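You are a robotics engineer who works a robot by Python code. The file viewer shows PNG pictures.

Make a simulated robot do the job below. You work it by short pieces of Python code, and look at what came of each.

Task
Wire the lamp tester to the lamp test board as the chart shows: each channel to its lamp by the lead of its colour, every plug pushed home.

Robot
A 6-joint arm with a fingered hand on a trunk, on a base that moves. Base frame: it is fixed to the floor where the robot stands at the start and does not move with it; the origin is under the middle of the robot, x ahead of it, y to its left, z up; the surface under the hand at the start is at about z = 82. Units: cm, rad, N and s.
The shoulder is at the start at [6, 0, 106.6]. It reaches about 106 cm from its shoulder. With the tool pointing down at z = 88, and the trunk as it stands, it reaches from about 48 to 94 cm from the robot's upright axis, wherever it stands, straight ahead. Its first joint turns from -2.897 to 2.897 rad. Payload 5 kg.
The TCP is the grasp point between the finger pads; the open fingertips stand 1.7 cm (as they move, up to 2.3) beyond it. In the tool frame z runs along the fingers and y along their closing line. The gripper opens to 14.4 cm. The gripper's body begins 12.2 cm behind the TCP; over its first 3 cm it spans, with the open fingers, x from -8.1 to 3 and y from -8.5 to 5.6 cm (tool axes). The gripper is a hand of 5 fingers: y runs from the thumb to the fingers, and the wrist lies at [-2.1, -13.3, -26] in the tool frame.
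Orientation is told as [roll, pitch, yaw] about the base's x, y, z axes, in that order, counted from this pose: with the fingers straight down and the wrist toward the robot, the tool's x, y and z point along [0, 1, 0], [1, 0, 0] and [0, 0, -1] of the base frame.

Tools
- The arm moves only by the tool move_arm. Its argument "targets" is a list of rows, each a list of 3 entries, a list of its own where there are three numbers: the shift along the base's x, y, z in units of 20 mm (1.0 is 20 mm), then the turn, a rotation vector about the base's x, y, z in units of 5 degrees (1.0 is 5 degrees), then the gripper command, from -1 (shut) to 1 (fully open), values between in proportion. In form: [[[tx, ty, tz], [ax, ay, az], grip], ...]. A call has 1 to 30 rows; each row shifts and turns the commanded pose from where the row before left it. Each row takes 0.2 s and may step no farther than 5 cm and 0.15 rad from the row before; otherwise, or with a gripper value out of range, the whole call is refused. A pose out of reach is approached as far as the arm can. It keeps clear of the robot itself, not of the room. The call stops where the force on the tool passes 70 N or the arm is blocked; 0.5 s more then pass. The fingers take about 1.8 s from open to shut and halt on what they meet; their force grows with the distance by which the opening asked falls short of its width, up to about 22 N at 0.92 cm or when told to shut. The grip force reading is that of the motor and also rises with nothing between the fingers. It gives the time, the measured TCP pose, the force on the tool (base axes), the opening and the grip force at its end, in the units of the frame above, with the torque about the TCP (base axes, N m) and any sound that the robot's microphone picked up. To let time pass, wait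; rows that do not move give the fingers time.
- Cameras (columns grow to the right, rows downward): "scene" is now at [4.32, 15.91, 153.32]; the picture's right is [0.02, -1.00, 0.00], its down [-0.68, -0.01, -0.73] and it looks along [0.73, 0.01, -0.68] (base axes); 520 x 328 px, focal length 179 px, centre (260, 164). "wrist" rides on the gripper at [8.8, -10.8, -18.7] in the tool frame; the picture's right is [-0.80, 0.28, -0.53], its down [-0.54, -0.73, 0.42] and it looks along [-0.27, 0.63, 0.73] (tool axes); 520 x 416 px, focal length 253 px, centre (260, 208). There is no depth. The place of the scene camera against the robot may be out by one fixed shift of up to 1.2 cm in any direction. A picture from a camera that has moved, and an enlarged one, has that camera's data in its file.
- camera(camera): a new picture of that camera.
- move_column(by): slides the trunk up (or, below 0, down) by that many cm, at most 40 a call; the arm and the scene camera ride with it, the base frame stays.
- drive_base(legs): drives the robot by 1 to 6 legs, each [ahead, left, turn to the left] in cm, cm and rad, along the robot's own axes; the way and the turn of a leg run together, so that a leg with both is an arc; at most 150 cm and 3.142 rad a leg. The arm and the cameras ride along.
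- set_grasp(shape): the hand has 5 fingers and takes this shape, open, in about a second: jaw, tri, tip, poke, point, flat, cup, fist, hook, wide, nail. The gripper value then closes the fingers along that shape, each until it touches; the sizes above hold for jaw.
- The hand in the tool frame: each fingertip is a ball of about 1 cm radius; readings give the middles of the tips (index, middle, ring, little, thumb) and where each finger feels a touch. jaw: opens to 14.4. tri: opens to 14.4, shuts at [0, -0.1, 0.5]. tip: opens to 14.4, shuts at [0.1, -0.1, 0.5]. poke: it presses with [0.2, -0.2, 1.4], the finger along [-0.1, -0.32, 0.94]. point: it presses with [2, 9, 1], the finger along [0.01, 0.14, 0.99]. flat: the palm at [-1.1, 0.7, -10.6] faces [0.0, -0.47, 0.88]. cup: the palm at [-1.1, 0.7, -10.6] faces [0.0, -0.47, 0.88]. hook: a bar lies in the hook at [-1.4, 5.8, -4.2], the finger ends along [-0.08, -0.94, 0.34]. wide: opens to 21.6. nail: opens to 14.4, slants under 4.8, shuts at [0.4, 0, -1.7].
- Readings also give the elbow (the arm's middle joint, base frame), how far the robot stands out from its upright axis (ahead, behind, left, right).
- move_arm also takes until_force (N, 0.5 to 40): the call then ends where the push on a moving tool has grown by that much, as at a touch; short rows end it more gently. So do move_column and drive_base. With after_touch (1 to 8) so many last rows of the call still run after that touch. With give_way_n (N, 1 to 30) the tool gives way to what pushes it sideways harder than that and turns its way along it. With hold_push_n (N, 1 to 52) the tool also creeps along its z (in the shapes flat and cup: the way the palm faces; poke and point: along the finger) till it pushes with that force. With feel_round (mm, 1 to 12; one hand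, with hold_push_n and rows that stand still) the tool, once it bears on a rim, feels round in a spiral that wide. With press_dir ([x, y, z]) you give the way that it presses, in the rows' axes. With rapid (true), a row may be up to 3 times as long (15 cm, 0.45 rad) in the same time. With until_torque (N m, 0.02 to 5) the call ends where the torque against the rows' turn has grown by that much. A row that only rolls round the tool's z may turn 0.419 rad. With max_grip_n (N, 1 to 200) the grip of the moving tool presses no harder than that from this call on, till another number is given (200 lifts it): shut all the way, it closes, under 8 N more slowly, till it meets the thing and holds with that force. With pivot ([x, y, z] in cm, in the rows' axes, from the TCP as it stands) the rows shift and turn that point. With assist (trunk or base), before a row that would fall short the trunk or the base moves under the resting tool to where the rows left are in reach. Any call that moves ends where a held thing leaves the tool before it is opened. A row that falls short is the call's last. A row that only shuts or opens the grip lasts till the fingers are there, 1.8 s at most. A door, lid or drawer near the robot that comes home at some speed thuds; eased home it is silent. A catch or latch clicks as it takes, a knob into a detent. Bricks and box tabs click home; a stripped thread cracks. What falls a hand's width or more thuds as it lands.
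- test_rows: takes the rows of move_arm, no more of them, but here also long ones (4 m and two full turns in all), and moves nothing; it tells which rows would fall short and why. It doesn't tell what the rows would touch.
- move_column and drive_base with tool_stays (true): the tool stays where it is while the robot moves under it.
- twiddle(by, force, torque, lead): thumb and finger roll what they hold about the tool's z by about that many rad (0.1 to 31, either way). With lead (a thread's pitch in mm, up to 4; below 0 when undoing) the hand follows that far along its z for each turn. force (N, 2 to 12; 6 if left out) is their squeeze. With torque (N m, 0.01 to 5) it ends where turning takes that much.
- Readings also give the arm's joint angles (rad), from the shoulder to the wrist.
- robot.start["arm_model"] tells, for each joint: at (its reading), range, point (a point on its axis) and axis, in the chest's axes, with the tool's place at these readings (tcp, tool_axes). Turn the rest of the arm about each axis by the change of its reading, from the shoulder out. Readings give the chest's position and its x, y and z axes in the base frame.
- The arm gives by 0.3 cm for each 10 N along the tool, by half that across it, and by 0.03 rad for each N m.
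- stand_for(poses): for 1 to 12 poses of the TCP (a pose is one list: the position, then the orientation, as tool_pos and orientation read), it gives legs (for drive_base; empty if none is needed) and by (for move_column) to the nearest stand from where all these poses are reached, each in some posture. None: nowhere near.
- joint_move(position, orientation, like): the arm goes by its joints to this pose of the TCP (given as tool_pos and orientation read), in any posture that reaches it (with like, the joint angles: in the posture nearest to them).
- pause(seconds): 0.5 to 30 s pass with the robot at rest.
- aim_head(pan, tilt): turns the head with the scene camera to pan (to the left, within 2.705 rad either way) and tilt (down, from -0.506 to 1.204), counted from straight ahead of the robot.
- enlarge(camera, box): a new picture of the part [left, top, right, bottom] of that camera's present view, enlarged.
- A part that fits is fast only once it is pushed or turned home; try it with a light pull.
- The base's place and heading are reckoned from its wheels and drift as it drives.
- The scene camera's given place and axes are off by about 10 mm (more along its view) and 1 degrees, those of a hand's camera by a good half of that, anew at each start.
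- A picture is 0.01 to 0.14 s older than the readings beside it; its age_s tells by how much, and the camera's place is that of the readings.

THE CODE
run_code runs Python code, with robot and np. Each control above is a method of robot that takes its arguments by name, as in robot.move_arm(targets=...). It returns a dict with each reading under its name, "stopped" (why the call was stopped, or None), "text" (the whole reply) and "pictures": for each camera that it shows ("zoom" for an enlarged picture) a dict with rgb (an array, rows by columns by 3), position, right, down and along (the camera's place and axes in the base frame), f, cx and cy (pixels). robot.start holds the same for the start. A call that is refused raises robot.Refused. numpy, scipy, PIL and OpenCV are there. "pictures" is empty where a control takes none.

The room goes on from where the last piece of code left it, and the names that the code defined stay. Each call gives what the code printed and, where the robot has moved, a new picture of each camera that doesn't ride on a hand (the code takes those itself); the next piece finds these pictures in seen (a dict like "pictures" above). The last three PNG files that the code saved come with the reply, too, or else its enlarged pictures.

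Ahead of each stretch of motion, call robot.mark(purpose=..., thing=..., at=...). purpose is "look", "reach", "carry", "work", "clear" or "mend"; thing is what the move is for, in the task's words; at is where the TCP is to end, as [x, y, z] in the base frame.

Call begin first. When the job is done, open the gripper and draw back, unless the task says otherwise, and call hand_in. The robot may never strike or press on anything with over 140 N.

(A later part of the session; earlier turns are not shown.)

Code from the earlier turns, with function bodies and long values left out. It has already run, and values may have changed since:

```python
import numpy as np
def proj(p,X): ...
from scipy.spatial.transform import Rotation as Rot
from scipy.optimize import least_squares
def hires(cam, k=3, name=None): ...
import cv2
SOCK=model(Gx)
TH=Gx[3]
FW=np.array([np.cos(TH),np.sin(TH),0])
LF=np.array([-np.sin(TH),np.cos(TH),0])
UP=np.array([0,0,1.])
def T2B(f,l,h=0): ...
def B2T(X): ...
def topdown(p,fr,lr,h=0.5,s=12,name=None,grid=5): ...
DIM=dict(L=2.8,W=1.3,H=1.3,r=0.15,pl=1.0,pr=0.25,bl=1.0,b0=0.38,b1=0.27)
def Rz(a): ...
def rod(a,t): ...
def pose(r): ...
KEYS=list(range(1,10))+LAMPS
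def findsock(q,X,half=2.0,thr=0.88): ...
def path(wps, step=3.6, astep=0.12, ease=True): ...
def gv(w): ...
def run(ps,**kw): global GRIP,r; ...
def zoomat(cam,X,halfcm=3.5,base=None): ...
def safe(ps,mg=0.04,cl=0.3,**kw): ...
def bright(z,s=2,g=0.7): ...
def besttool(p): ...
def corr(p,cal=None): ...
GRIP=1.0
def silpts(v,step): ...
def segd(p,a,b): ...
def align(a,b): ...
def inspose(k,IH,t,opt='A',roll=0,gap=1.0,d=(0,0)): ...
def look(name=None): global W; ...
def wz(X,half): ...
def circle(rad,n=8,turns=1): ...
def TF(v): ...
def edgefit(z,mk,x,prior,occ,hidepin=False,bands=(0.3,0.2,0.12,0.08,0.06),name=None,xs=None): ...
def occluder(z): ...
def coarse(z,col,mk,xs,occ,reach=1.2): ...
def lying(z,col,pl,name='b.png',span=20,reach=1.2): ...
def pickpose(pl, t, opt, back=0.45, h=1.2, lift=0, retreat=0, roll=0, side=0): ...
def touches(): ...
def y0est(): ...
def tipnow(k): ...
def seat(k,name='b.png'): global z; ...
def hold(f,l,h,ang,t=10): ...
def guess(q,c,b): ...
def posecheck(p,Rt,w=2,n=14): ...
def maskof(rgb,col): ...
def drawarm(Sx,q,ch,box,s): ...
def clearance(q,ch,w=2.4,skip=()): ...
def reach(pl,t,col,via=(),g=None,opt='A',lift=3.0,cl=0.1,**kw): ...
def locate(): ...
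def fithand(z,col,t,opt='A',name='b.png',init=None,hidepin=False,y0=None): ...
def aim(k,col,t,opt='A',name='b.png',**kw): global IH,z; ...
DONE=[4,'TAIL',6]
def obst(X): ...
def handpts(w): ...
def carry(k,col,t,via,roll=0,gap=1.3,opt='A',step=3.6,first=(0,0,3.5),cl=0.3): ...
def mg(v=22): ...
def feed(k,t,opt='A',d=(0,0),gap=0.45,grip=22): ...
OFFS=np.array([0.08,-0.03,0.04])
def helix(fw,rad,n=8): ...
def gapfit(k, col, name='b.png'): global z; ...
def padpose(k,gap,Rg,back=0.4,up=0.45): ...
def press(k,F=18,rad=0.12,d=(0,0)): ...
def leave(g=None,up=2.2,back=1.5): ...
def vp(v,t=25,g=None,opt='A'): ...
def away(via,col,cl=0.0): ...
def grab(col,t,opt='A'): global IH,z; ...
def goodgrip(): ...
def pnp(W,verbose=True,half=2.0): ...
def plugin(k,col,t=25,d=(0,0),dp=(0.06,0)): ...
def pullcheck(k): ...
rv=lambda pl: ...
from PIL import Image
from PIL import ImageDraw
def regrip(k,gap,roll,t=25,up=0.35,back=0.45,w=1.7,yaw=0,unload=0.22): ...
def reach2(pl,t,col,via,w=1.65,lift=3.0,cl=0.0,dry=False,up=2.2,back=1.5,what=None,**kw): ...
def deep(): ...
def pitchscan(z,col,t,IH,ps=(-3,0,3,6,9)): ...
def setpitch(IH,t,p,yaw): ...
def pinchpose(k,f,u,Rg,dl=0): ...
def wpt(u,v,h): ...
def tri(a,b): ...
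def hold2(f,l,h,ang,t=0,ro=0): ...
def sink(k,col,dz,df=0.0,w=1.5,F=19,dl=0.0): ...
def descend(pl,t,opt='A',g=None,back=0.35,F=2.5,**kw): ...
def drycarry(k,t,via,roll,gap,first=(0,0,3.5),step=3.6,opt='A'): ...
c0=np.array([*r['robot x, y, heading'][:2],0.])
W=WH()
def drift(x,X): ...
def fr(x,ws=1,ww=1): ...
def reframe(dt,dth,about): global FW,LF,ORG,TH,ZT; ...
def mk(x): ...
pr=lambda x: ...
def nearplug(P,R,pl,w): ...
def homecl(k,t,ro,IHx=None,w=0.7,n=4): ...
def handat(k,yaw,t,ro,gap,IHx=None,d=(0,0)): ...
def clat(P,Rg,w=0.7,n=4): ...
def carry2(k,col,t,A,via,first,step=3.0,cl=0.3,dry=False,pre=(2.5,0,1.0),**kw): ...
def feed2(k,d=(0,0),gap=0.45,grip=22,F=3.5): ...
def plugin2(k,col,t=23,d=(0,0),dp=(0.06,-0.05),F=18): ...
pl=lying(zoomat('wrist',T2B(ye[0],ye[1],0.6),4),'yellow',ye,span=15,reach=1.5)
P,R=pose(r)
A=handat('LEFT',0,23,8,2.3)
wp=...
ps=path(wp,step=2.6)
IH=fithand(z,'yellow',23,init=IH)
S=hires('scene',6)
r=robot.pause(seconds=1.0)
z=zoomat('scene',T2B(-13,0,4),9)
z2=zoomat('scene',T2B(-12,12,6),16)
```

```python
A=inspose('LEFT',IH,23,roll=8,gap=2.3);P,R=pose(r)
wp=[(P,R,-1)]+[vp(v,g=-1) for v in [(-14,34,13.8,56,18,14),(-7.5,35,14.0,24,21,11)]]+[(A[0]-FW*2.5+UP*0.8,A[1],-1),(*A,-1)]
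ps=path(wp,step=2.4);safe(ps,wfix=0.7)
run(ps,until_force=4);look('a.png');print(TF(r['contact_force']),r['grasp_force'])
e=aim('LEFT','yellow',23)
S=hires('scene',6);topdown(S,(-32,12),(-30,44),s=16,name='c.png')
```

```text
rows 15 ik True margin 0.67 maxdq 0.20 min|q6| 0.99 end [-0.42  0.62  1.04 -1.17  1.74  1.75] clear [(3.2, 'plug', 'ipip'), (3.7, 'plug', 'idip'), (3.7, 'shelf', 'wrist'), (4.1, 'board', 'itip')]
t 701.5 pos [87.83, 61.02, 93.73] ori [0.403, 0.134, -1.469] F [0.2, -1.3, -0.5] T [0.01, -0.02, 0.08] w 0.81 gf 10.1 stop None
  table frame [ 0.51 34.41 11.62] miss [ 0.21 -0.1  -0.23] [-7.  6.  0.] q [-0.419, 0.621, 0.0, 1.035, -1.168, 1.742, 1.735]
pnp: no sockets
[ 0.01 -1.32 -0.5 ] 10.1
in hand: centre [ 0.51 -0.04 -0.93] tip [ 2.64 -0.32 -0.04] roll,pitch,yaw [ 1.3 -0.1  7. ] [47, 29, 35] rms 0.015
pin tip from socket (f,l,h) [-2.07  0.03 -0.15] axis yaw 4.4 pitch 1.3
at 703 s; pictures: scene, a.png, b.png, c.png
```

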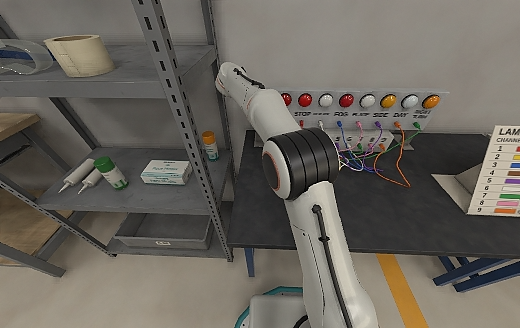

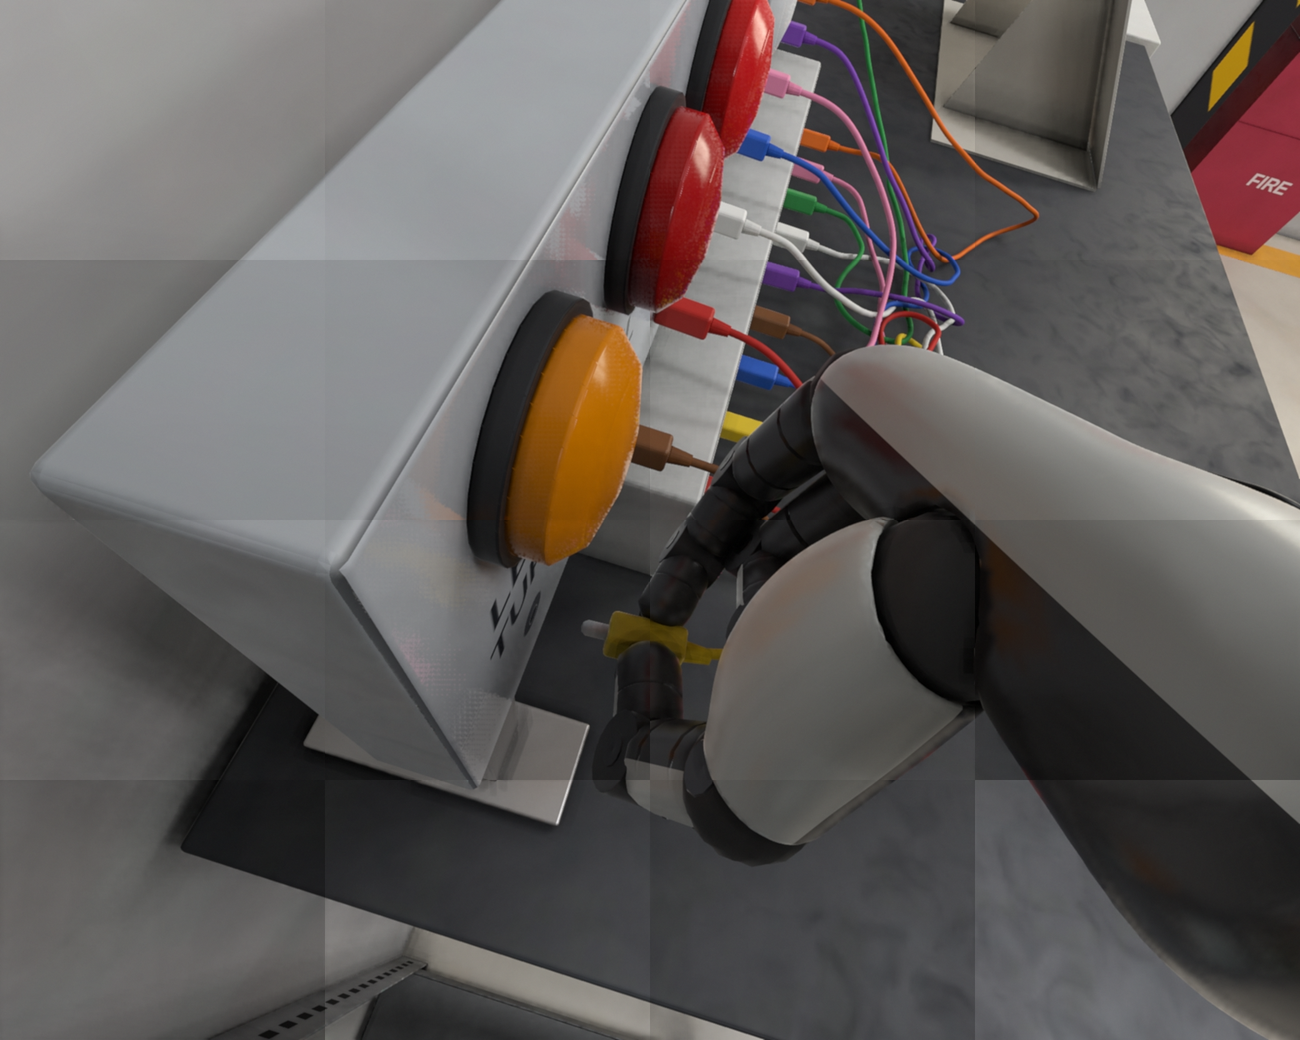

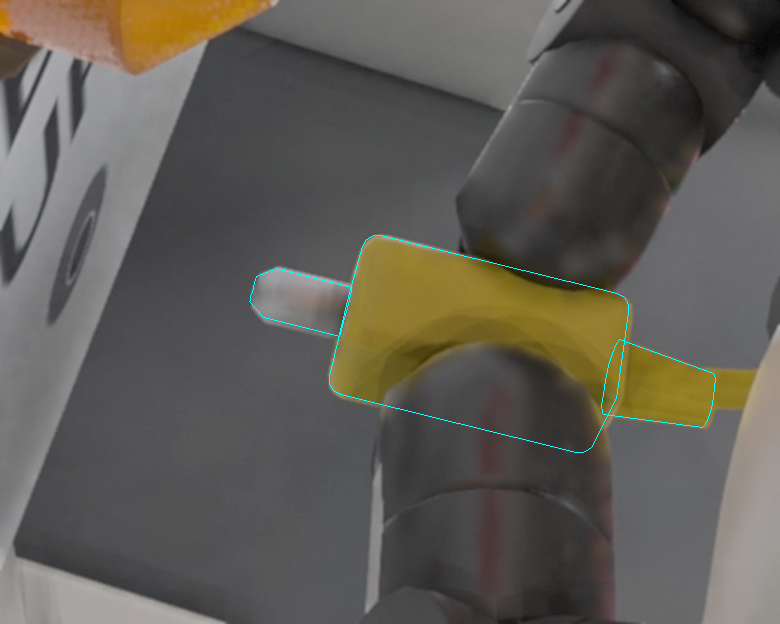

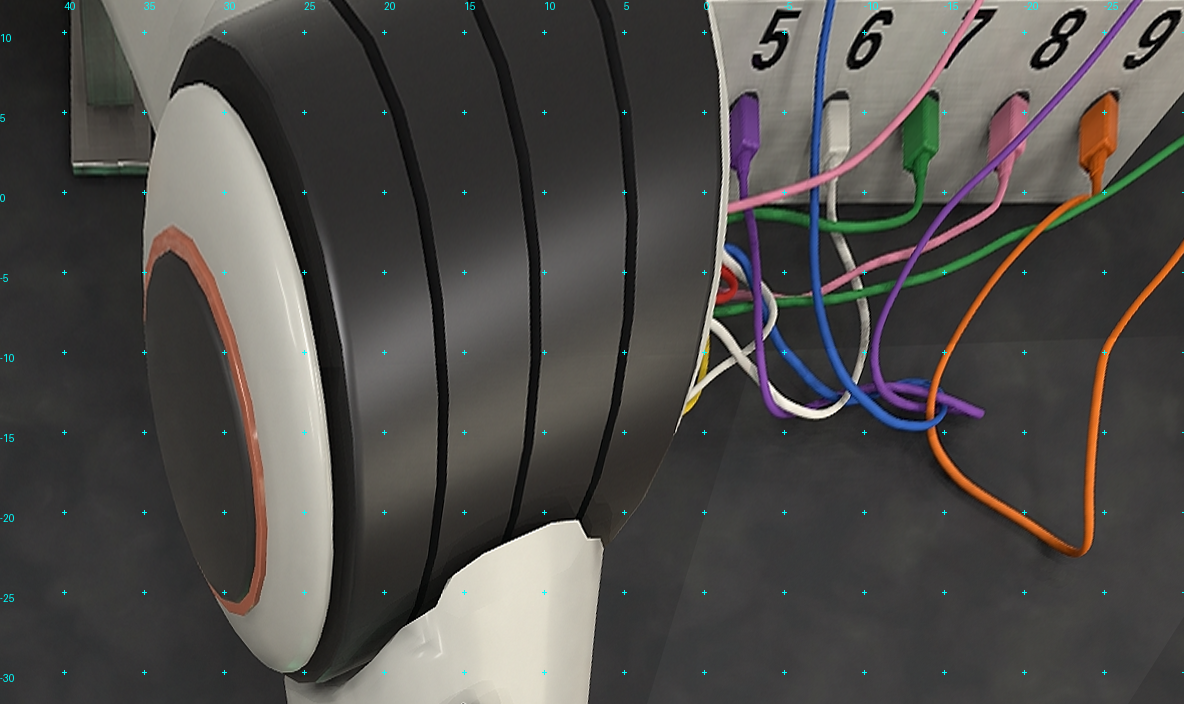

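```python
for half,thr in ((1.5,0.7),(1.3,0.7),(2.0,0.7)):
    f=findsock(corr(W),SOCK['LEFT'],half,thr);print(half,None if f is None else ((B2T(f[0])-B2T(SOCK['LEFT'])).round(2),f[1]))
print('predicted in zoom',proj(corr(z),SOCK['LEFT'])*1.5)
zz=wz(SOCK['LEFT'],1.2);im=bright(zz,2);d=ImageDraw.Draw(im)
P_,R_=besttool(zz);q=corr(dict(zz,true=(P_+FW*OFFS[0]+LF*OFFS[1]+UP*OFFS[2],R_)))
a=np.linspace(0,2*np.pi,60)
for rad in (0.38,0.85):
    X=SOCK['LEFT']+rad*(np.cos(a)[:,None]*LF+np.sin(a)[:,None]*UP);d.line([tuple(x) for x in proj(q,X)*2],fill=(0,255,255))
im.save('a.png');print(OFFS)
```

```text
1.5 None
1.3 None
2.0 None
predicted in zoom [ 55.06 219.48]
[ 0.09 -0.02  0.04]
at 703 s; pictures: a.png
```

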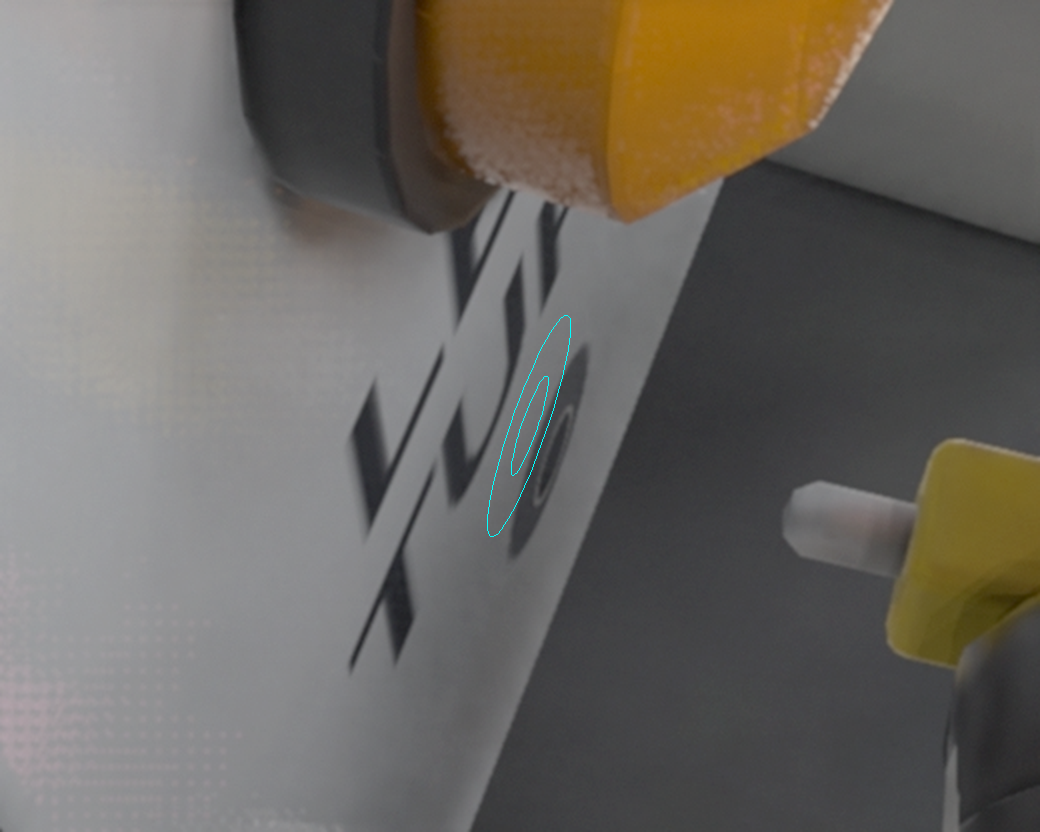

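```python
OFFS[:]=(0.16,-0.1,0.07)
def pnp_manual(zz,k,uv,W):
    P,R=besttool(zz);o3=FW*OFFS[0]+LF*OFFS[1]+UP*OFFS[2]
    mk=lambda x:(P+x[:3],Rot.from_rotvec(x[3:]).as_matrix()@R)
    f=lambda x:np.r_[(proj(corr(dict(zz,true=mk(x))),SOCK[k])-uv)/1.0,(x[:3]-o3)/0.09,x[3:]/0.0015]
    so=least_squares(f,np.zeros(6),x_scale=[1,1,1,.02,.02,.02]);print('shift',TF(so.x[:3]),(so.x[3:]*1000).round(1));W['true']=mk(so.x)
pnp_manual(zz,'LEFT',np.array([550,453])/2,W)
e=aim('LEFT','yellow',23)
print(besttool(zz)[0]-pose(r)[0])
Ag=inspose('LEFT',IH,23,roll=8,gap=-0.95);print(clat(*Ag,n=6),[c for c in clat(*Ag,n=60) if c[1] in('shelf','wall')][:3])
```

```text
shift [ 0.29 -0.15  0.11] [ 0.  -0.  -0.1]
in hand: centre [ 0.51 -0.04 -0.93] tip [ 2.64 -0.32 -0.04] roll,pitch,yaw [ 1.4 -0.2  7. ] [46, 28, 34] rms 0.015
pin tip from socket (f,l,h) [-1.78 -0.14 -0.04] axis yaw 4.4 pitch 1.4
[ 0.   -0.08  0.13]
[(0.6, 'board', 'tip'), (1.7, 'board', 'idip'), (1.8, 'lamp', 'tb'), (2.0, 'board', 'tmcp'), (2.3, 'lamp', 'imcp'), (2.3, 'lamp', 'tb2')] [(2.9, 'shelf', 'wrist'), (4.8, 'shelf', 'fore'), (6.1, 'shelf', 'fl2')]
at 703 s; pictures: b.png
```

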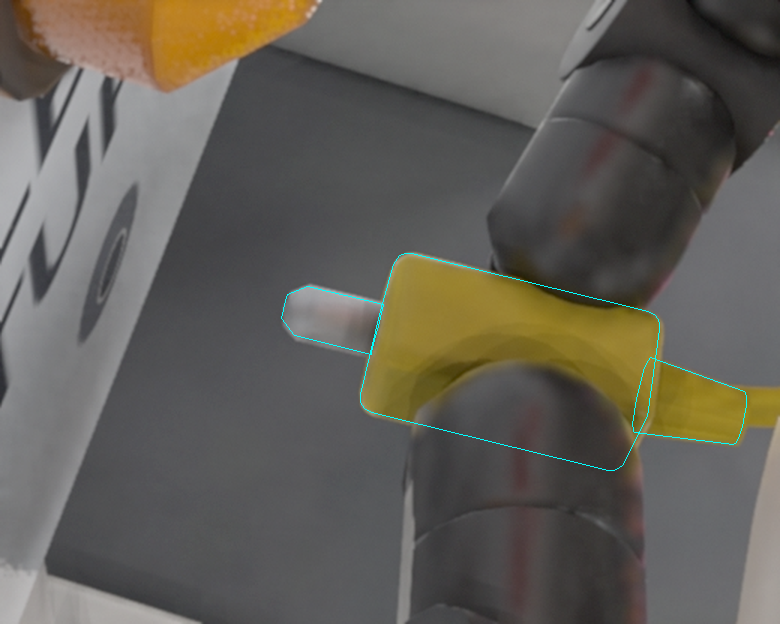

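```python
OFFS[:]=(0.22,-0.13,0.09)
e=feed('LEFT',23,d=(0.03,0.0))
z=zoomat('wrist',pose(r)[0],3);IH=fithand(z,'yellow',23,init=IH,hidepin=True,name='a.png');print(tipnow('LEFT')+OFFS,r['grasp_force'])
```

```text
t 705.1 pos [89.91, 61.54, 94.06] ori [0.383, 0.13, -1.547] F [-2.3, -1.3, -0.6] T [0.06, -0.05, -0.01] w 0.8 gf 20.8 stop stopped in row 11: the force on the tool changed by as much as was asked; the commanded pose now lies on the row's line, as far along as the tool got
  pinch [ 2.37 34.49 13.65] tips [0.51, 1.33, -1.6] [0.36, -1.52, -1.87] touch [[0.16, 0.61, -1.33], None, None, None, [0.13, -0.74, -1.34]] []
  tip at [ 0.31 -0.01  0.09] F [-2.46 -0.95 -0.6 ]
in hand: centre [ 0.51 -0.04 -1.04] tip [ 2.63 -0.37 -0.14] roll,pitch,yaw [1.8 0.1 8.1] [46, 28, 0] rms 0.009
[0.27 0.03 0.19] 20.8
at 705 s; pictures: scene, a.png
```

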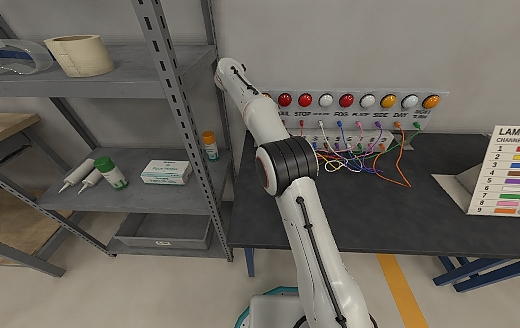

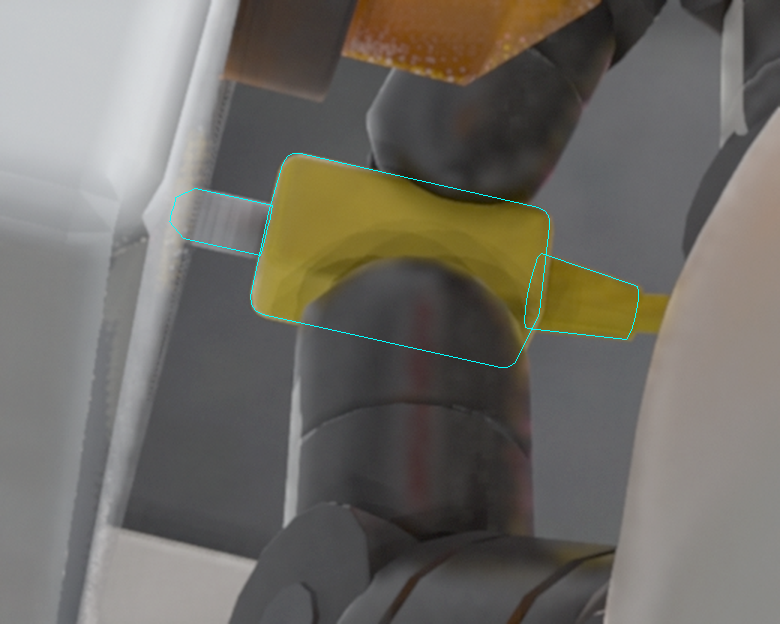

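```python
s=press('LEFT',19,d=(0.14,-0.1));print(touches())
if s: pullcheck('LEFT');DONE.append('LEFT')
x,_=gapfit('LEFT','yellow');print(DONE)
```

```text
t 708.0 pos [90.84, 61.83, 93.89] ori [0.383, 0.136, -1.552] F [-13.5, -5.6, 0.2] T [0.1, -0.16, -0.05] w 0.83 gf 22.1 stop None
  pinch [ 3.33 34.63 13.48] tips [0.36, 1.44, -1.57] [0.08, -1.31, -1.88] touch [[0.1, 0.71, -1.21], None, None, None, [-0.22, -0.57, -1.29]] ['mean force: [-15.02, -6.92, -0.87]', 'heard: snap']
  tip at [1.23 0.16 0.02] F [-14.17  -3.58   0.2 ] SNAP
[(0, array([ 3.14, 33.97, 12.84])), (4, array([ 2.98, 35.28, 12.96]))]
t 709.1 pos [90.63, 61.77, 93.97] ori [0.382, 0.131, -1.546] F [5.1, -0.8, 0.2] T [0.02, 0.03, 0.05] w 0.81 gf 22.2 stop None
  pinch [ 3.11 34.61 13.56] tips [0.36, 1.44, -1.57] [0.26, -1.5, -1.98] touch [[0.07, 0.74, -1.2], None, None, None, [0.0, -0.58, -1.28]] ['mean force: [1.3, -2.31, -0.12]']
  pull [ 4.93 -1.53  0.2 ] moved [-0.22 -0.03  0.08]
pnp: no sockets
  gap 0.31 roll,pitch,yaw [-2.8 -0.1 -2.1] [11, 28, 0] rms 0.010
[4, 'TAIL', 6, 7, 'RIGHT', 8, 3, 'REVERSE', 2, 5, 9, 'SIDE', 'FOG', 'DAY', 1, 'PLATE', 'STOP', 'LEFT']
at 709 s; pictures: scene, b.png
```

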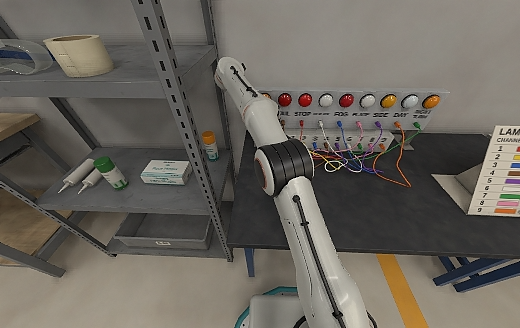

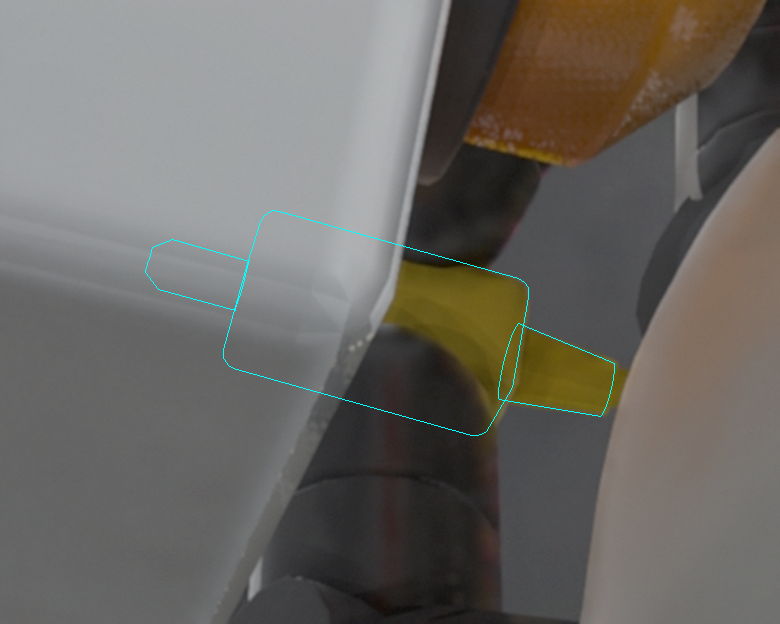

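```python
pre,wp=leave(g=gv(1.8),up=2.4,back=1.5);g=gv(2.6)
mid=vp((-9,33.5,17,6,23,2),g=g);end=vp((-27,27,20,40,18,10),g=1.0)
ps=pre+path(wp+[mid],astep=0.12,step=3)[1:]
c=safe(ps,cl=-0.1,wfix=1.8);print(clat(mid[0],mid[1],w=2.6))
robot.mark(purpose='clear',thing='plug of the yellow lead',at=end[0].tolist())
run(ps);look('a.png');W_mid=W
```

```text
rows 8 ik True margin 0.66 maxdq 0.19 min|q6| 1.69 end [-0.5   0.29  1.42 -1.24  1.69  1.72] clear [(0.2, 'plug', 'itip'), (0.5, 'plug', 'ttip'), (0.7, 'board', 'tip'), (0.8, 'board', 'tmid')]
[(4.1, 'shelf', 'wrist'), (6.4, 'shelf', 'fore'), (7.3, 'shelf', 'fl2'), (8.7, 'shelf', 'cam')]
t 712.5 pos [78.49, 58.69, 99.03] ori [0.403, 0.033, -1.321] F [-0.2, 0.2, -0.1] T [0.0, -0.01, -0.02] w 2.56 gf 0.0 stop None
  table frame [-9.07 33.47 16.92] miss [-0.06 -0.04 -0.08] [-1. -2. -1.] q [-0.501, 0.284, 0.0, 1.426, -1.236, 1.684, 1.726]
pnp: no sockets
at 712 s; pictures: scene, a.png
```

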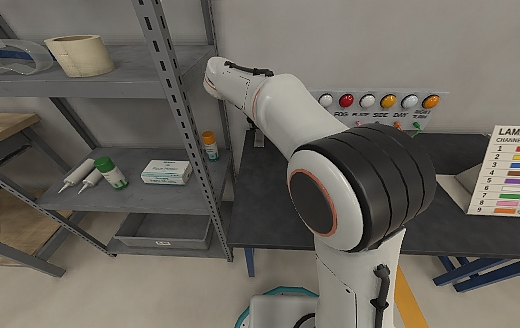

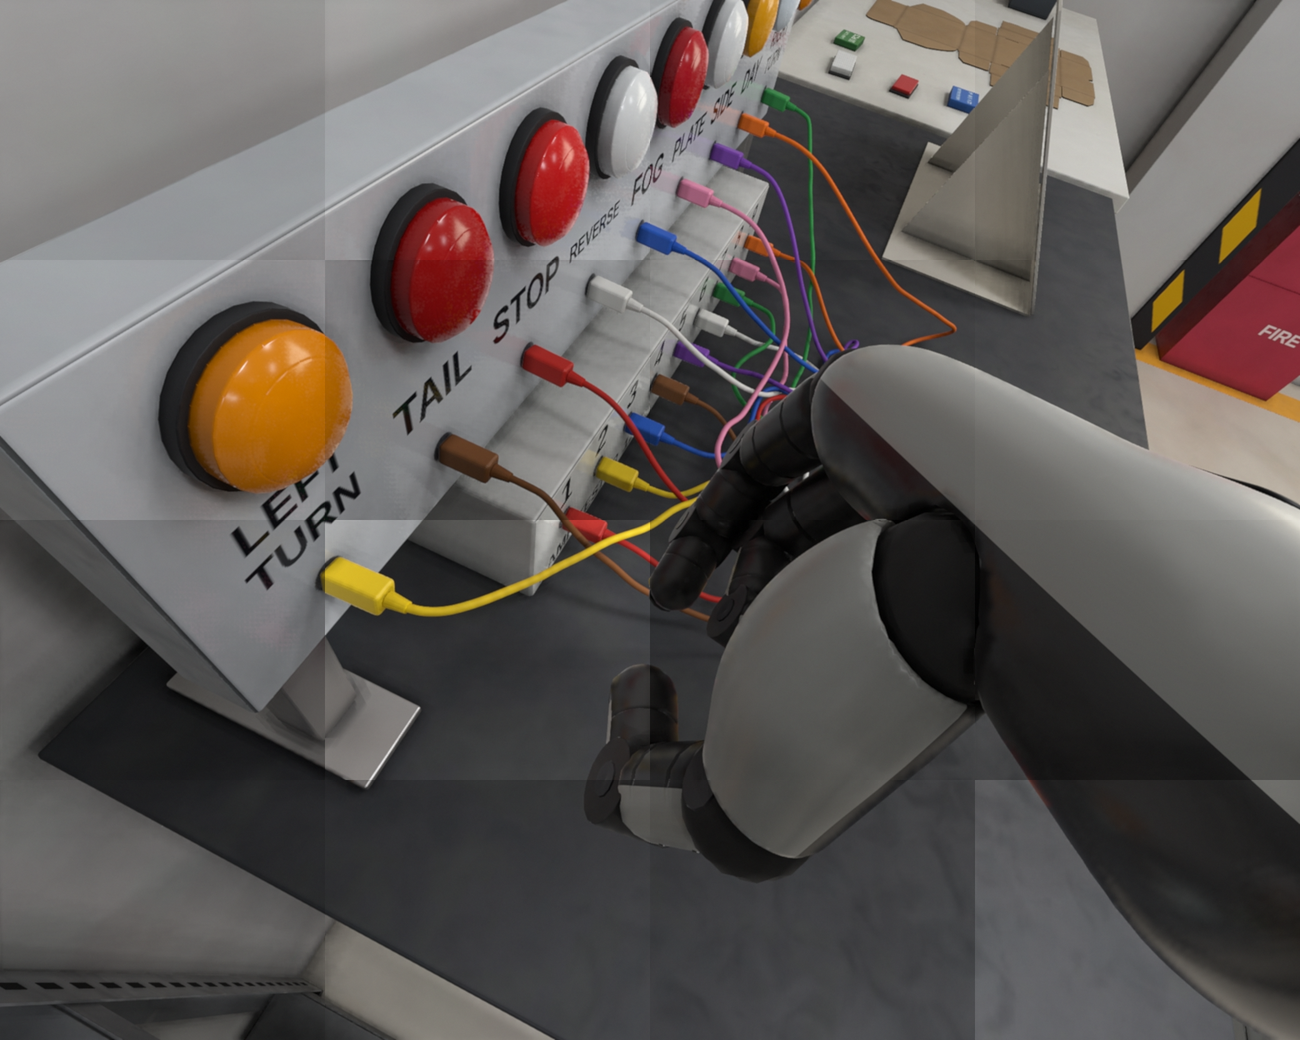

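```python
def survey(cam,name,off):
    tiles=[];res={}
    for k in KEYS:
        zz=zoomat(cam,SOCK[k]-FW*1.6,2.6)
        if cam=='wrist':
            P_,R_=besttool(zz);zz['true']=(P_+FW*off[0]+LF*off[1]+UP*off[2],R_)
        occ=occluder(zz)
        def mk(x):
            Rp=Rz(TH)@Rot.from_rotvec([0,x[2],x[3]]).as_matrix()@rod([1,0,0],x[1]);return SOCK[k]+LF*x[4]+UP*x[5]-Rp[:,0]*(x[0]+DIM['L']/2),Rp
        pr=lambda x:np.array([x[1]/0.3,x[2]/0.02,x[3]/0.03,x[4]/0.05,x[5]/0.05]);out=[]
        for g0 in (0.05,0.45):
            for ro in (-0.3,0,0.3):
                try: out.append(edgefit(zz,mk,np.array([g0,ro,0,0,0,0.]),pr,occ,True,bands=(0.2,0.12,0.08,0.06),xs=[1,.3,.3,.3,1,1]))
                except Exception as e: pass
        if not out: print(k,'no fit');continue
        x,n,rms=max(out,key=lambda o:sum(o[1])-2500*o[2]);res[k]=x
        print(k,'gap %.2f'%x[0],'rpy',np.degrees(x[1:4]).round(0),x[4:].round(2),n,'%.3f'%rms)
        q=corr(zz);u,v=proj(q,SOCK[k]-FW*1.6);sc=q['f']/((SOCK[k]-q['position'])@q['along']);hw=2.7*sc
        im=bright(zz,1).transform((300,240),Image.EXTENT,(u-hw,v-hw*.8,u+hw,v+hw*.8),Image.BICUBIC)
        ImageDraw.Draw(im).text((3,3),'%s %.2f'%(k,x[0]),fill=(0,255,255));tiles.append(im)
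    M=Image.new('RGB',(1500,960))
    for i,t_ in enumerate(tiles): M.paste(t_,((i%5)*300,(i//5)*240))
    M.save(name);return res
res1=survey('wrist','a.png',(0.15,-0.1,0.07))
```

```text
1 gap 0.07 rpy [29.  0.  2.] [0.29 0.59] [115, 29, 0] 0.020
2 gap 0.09 rpy [-1.  0.  0.] [-0.01  0.1 ] [116, 30, 0] 0.008
3 gap 0.06 rpy [-7.  0. -0.] [-0.01  0.09] [116, 30, 0] 0.012
4 gap 0.10 rpy [-3. -0. -0.] [-0.03  0.07] [117, 30, 0] 0.012
5 gap -0.00 rpy [ 9.  2. -1.] [0.   0.12] [111, 31, 0] 0.014
6 gap 0.06 rpy [-7. -0. -1.] [0.01 0.12] [116, 30, 0] 0.013
7 gap -0.01 rpy [16.  0. -1.] [-0.01  0.09] [112, 29, 0] 0.016
8 gap -0.05 rpy [12.  0. -5.] [0.   0.08] [113, 28, 0] 0.010
9 gap -0.08 rpy [19.  1. -3.] [-0.    0.09] [112, 29, 0] 0.013
LEFT gap 0.19 rpy [ 9. -0.  2.] [0.04 0.28] [120, 27, 0] 0.009
TAIL gap 0.07 rpy [ 6. -2.  1.] [-0.04  0.04] [118, 28, 0] 0.009
STOP gap 0.04 rpy [10. -2. -1.] [-0.01  0.03] [117, 28, 0] 0.006
REVERSE gap 0.10 rpy [ 6. -2. -2.] [0.   0.09] [115, 28, 0] 0.020
FOG gap -0.01 rpy [ 8. -2. -1.] [-0.01  0.04] [114, 28, 0] 0.008
PLATE gap -0.01 rpy [ 9. -2.  0.] [-0.02  0.05] [114, 30, 0] 0.012
SIDE gap -0.08 rpy [ 5. -0. -1.] [0.02 0.05] [116, 30, 0] 0.018
DAY gap -0.07 rpy [ 7. -0. -3.] [0.01 0.06] [115, 28, 0] 0.011
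RIGHT gap -0.10 rpy [-1. -1. -6.] [0.01 0.03] [118, 28, 0] 0.010
at 712 s; pictures: a.png
```

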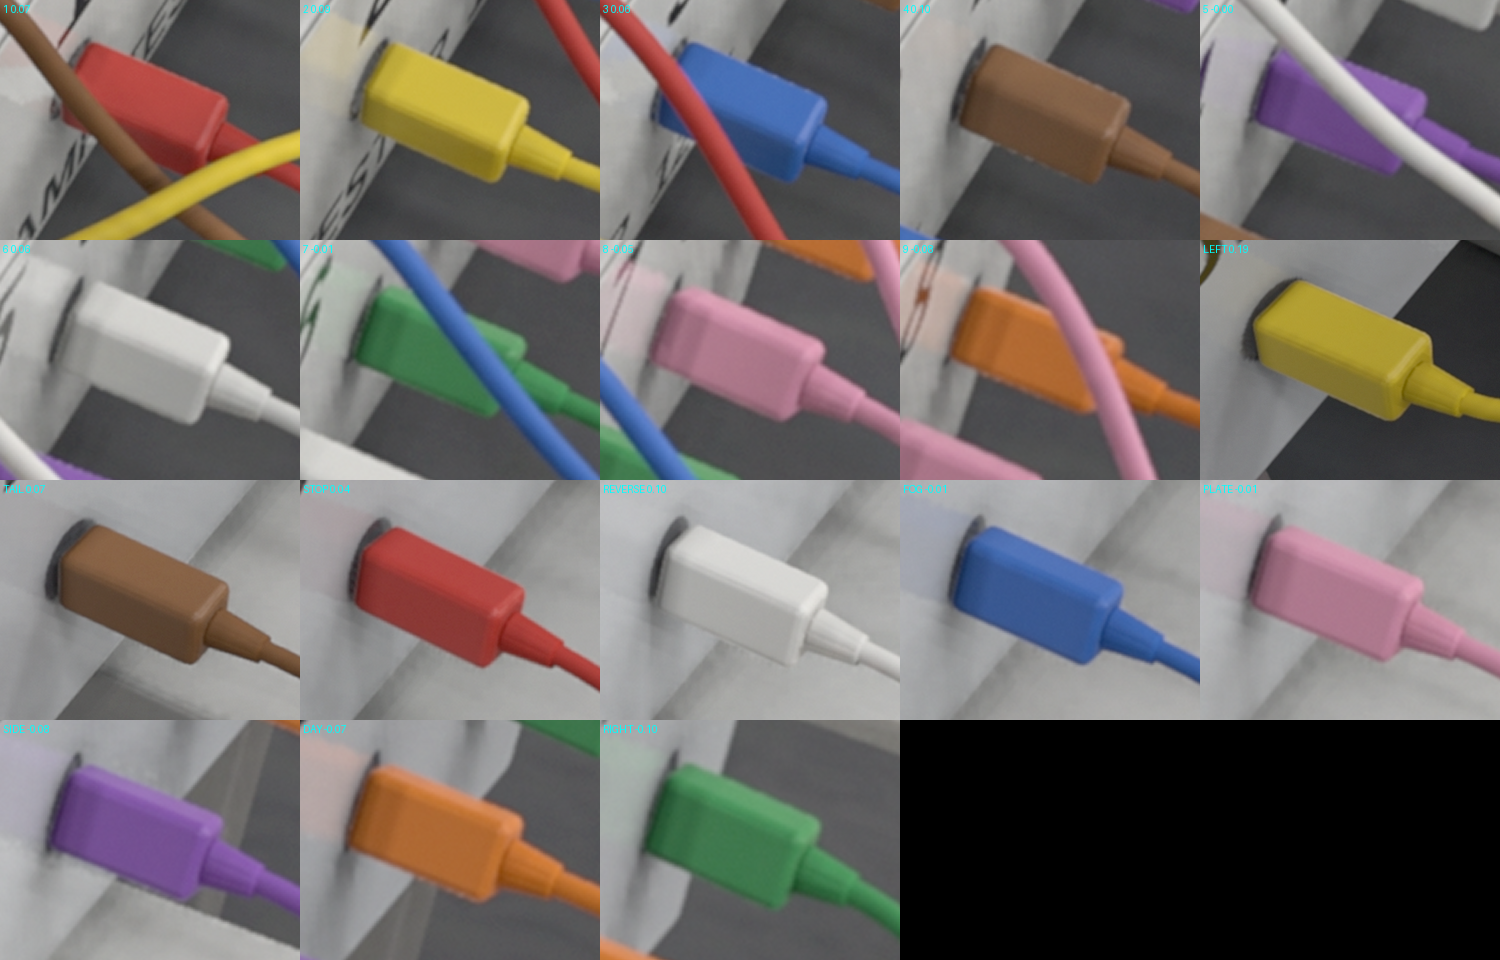

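```python
end=vp((-33,22,21,48,18,10),g=1.0)
ps=path([(*pose(r),GRIP),vp((-19,29,20,24,21,7),g=0.1),end],step=3.6)
c=safe(ps,cl=2.0)
run(ps)
r=robot.pause(seconds=2.0);print([l for l in r['text'].split('\n') if any(w in l for w in('force','heard','width'))])
look('a.png')
S=hires('scene',6)
u,v=proj(corr(S),T2B(-8,0,6));Image.fromarray(S['rgb']).crop((int(u-750),int(v-520),int(u+750),int(v+480))).save('b.png')
```

```text
rows 9 ik True margin 0.45 maxdq 0.21 min|q6| 1.30 end [-0.1  -0.6   2.12 -0.57  1.3   0.65] clear [(4.1, 'shelf', 'wrist'), (6.3, 'shelf', 'fore'), (7.3, 'shelf', 'fl2'), (8.7, 'shelf', 'cam')]
t 715.2 pos [59.53, 46.07, 103.23] ori [0.321, 0.164, -0.683] F [-0.4, 0.1, -0.2] T [0.01, 0.01, 0.04] w 12.99 gf 0.0 stop None
  table frame [-29.66  23.73  21.12] miss [3.05 2.2  0.12] [ -1. -12. -97.] q [-0.201, -0.496, 0.0, 2.054, -0.679, 1.307, 0.876]
['contact_force: [-0.4, 0.0, -1.2]', 'mean force: [-0.11, 0.26, 0.18]', 'gripper_width: 12.99', 'grasp_force: 0.1']
pnp: no sockets
at 737 s; pictures: scene, a.png, b.png
```

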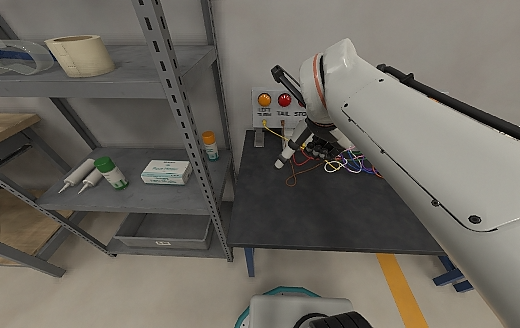

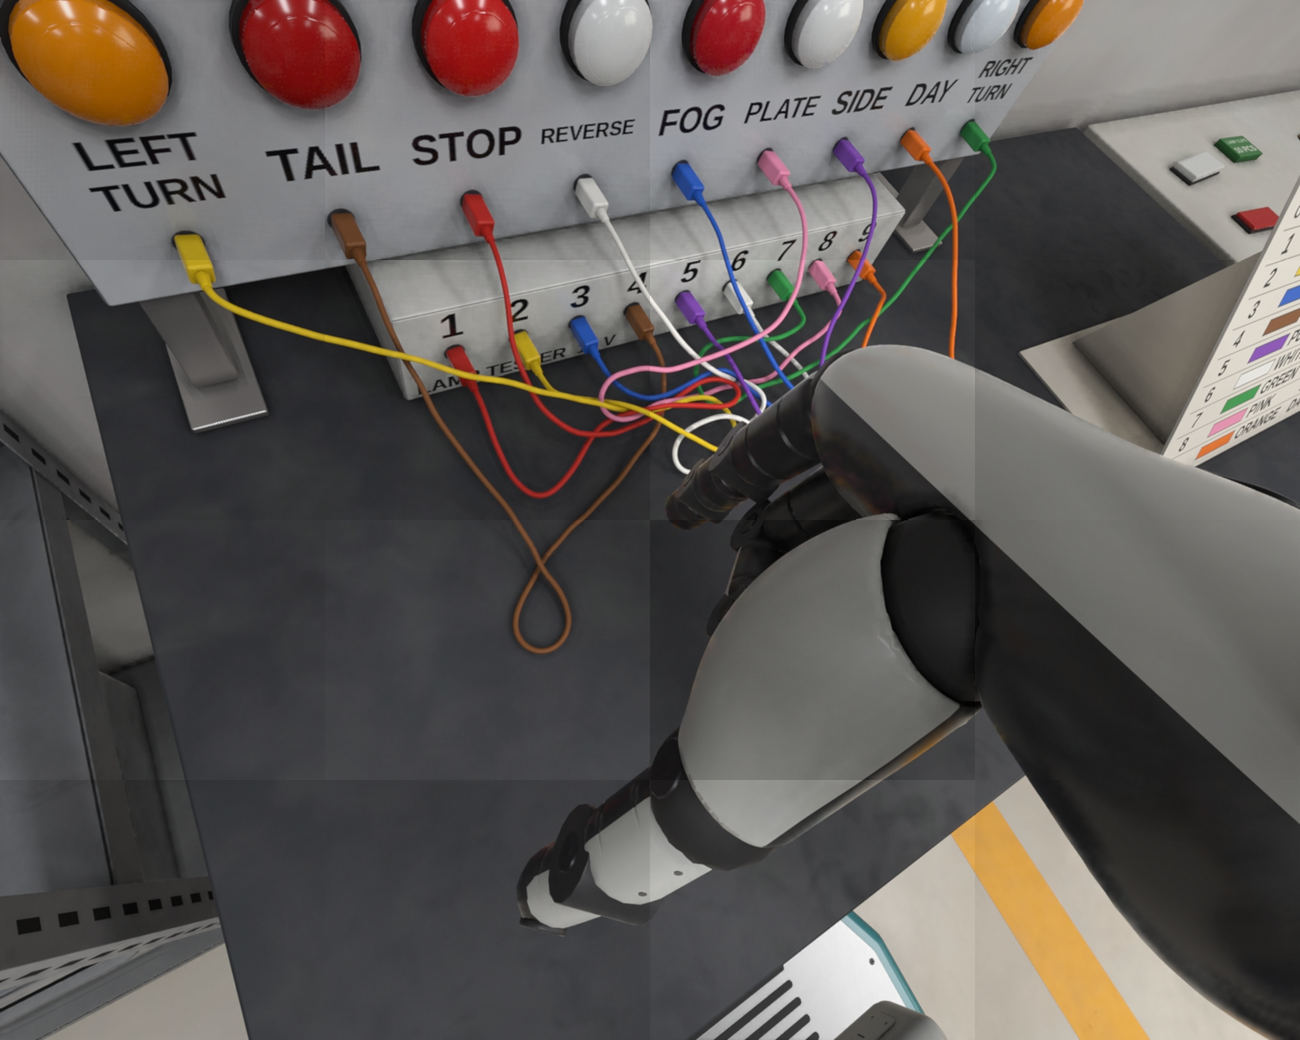

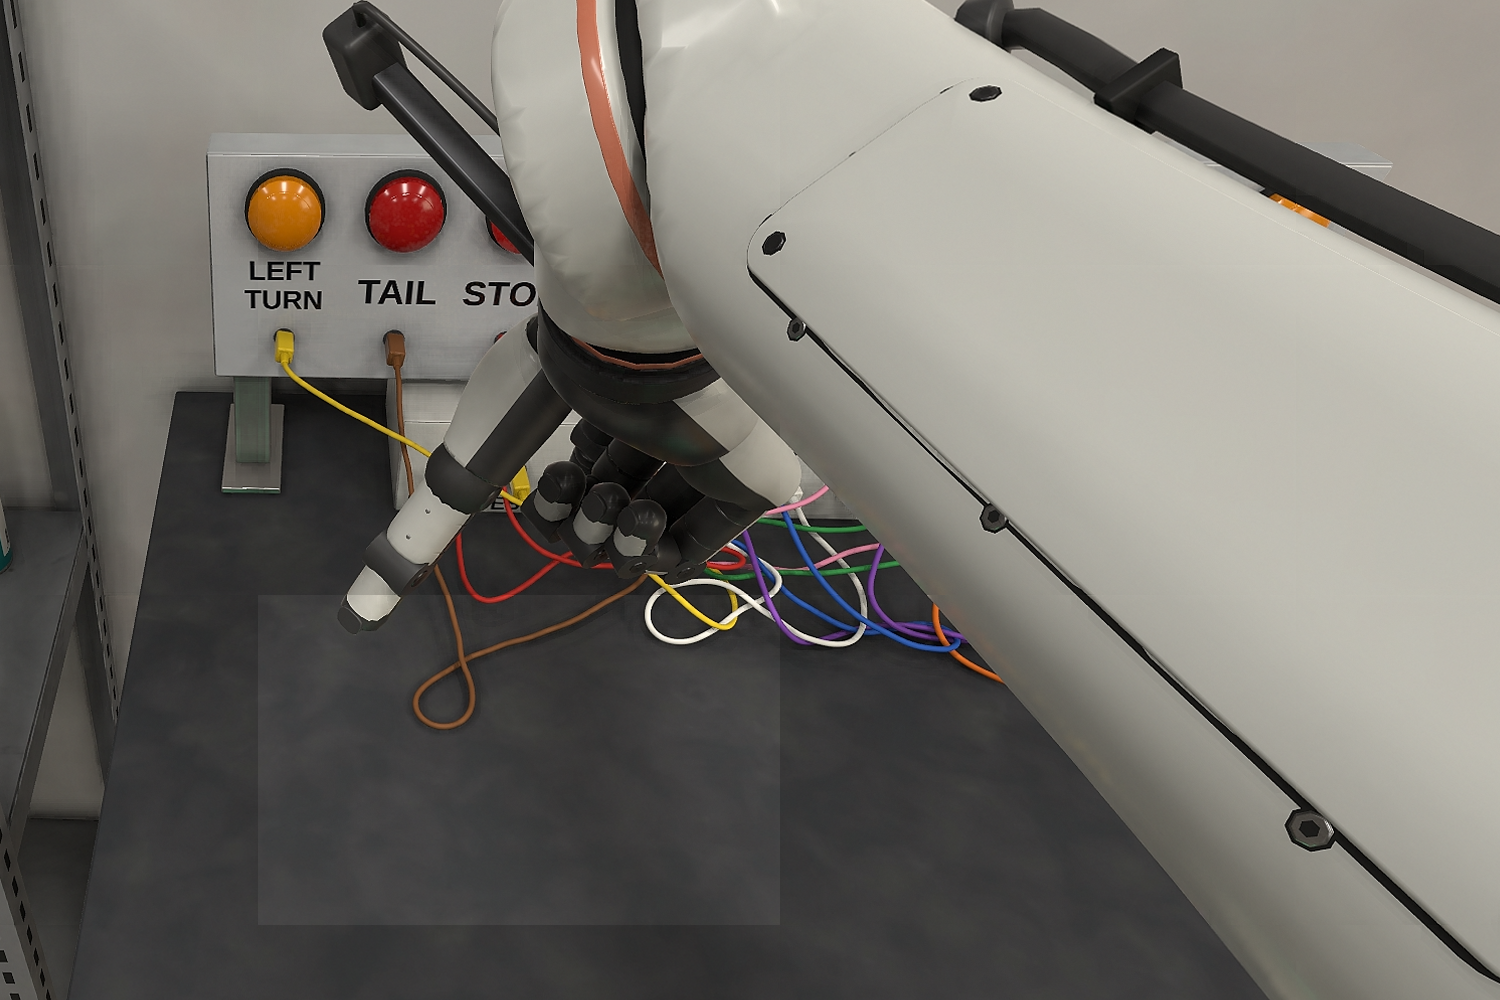

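```python
c0=robot.camera(camera='wrist');t0=c0['clock']
for i in range(5): c1=robot.camera(camera='wrist')
print('clock',t0,c1['clock'],c1['tool_pos'],c1['contact_force'],c1.get('touch'),c1['joint angles'])
r=c1
res2=survey('wrist','a.png',(0.15,-0.1,0.07))
W2_=look('b.png');print(robot.camera(camera='scene')['clock'])
```

```text
Traceback (most recent call last):
  File "code250", line 1, in <module>
    c0=robot.camera(camera='wrist');t0=c0['clock']
                                       ~~^^^^^^^^^
KeyError: 'clock'
at 739 s; pictures: none, as the robot has not moved
```

```python
Wa=W
r=robot.pause(seconds=2.0);print(r['clock'],r['tool_pos'],r['contact_force'],r.get('touch'),r['joint angles'],[l for l in r['text'].split('\n') if 'heard' in l or 'mean' in l])
res2=survey('wrist','a.png',(0.15,-0.1,0.07))
look('b.png')
d=np.abs(cv2.GaussianBlur(W['rgb'].astype(np.float32),(0,0),2)-cv2.GaussianBlur(Wa['rgb'].astype(np.float32),(0,0),2)).max(2)
Image.fromarray(np.clip(d*4,0,255).astype(np.uint8)).resize((1040,832)).save('c.png')
```

```text
742.9 [59.5, 46.08, 103.22] [-0.1, -0.3, 0.0] None [-0.202, -0.496, 0.0, 2.056, -0.681, 1.307, 0.878] ['mean force: [0.19, 0.01, 0.15]']
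1 gap -0.15 rpy [-28. -14.   6.] [-0.01  0.21] [113, 25, 0] 0.021
2 gap -0.06 rpy [ 2. -7.  6.] [0.01 0.05] [113, 23, 0] 0.017
3 gap -0.02 rpy [-6. -1.  0.] [-0.07  0.03] [113, 18, 0] 0.008
4 gap 0.00 rpy [-1. -3.  2.] [-0.09  0.02] [113, 23, 0] 0.009
5 gap -0.13 rpy [ 1. -3.  4.] [-0.12  0.02] [112, 24, 0] 0.011
6 gap 0.09 rpy [-1. -4.  3.] [-0.03  0.13] [110, 24, 0] 0.007
7 gap -0.26 rpy [-23.  -7.   8.] [-0.02  0.08] [116, 23, 0] 0.013
8 gap -0.02 rpy [16. -1. -3.] [-0.03  0.09] [113, 21, 0] 0.010
9 gap -0.07 rpy [22. -1. -0.] [-0.01  0.09] [110, 22, 0] 0.010
LEFT gap -0.13 rpy [11. -2.  2.] [-0.07  0.01] [118, 14, 0] 0.009
TAIL gap -0.10 rpy [ 8. -4.  2.] [-0.08  0.01] [115, 15, 0] 0.011
STOP gap -0.08 rpy [ 8. -3. -1.] [-0.07  0.01] [112, 14, 0] 0.005
REVERSE gap 0.12 rpy [ 5. -3.  1.] [-0.01  0.14] [112, 17, 0] 0.008
FOG gap -0.06 rpy [10. -3.  0.] [-0.06  0.06] [111, 19, 0] 0.008
PLATE gap 0.02 rpy [ 9. -2.  0.] [-0.01  0.1 ] [114, 20, 0] 0.010
SIDE gap -0.09 rpy [11. -3.  2.] [-0.02  0.07] [114, 21, 0] 0.010
DAY gap -0.07 rpy [10. -2. -1.] [-0.01  0.05] [115, 21, 0] 0.008
RIGHT gap -0.10 rpy [ 1. -4.  0.] [0.   0.02] [115, 23, 0] 0.007
pnp: no sockets
at 766 s; pictures: scene, a.png, b.png, c.png
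```

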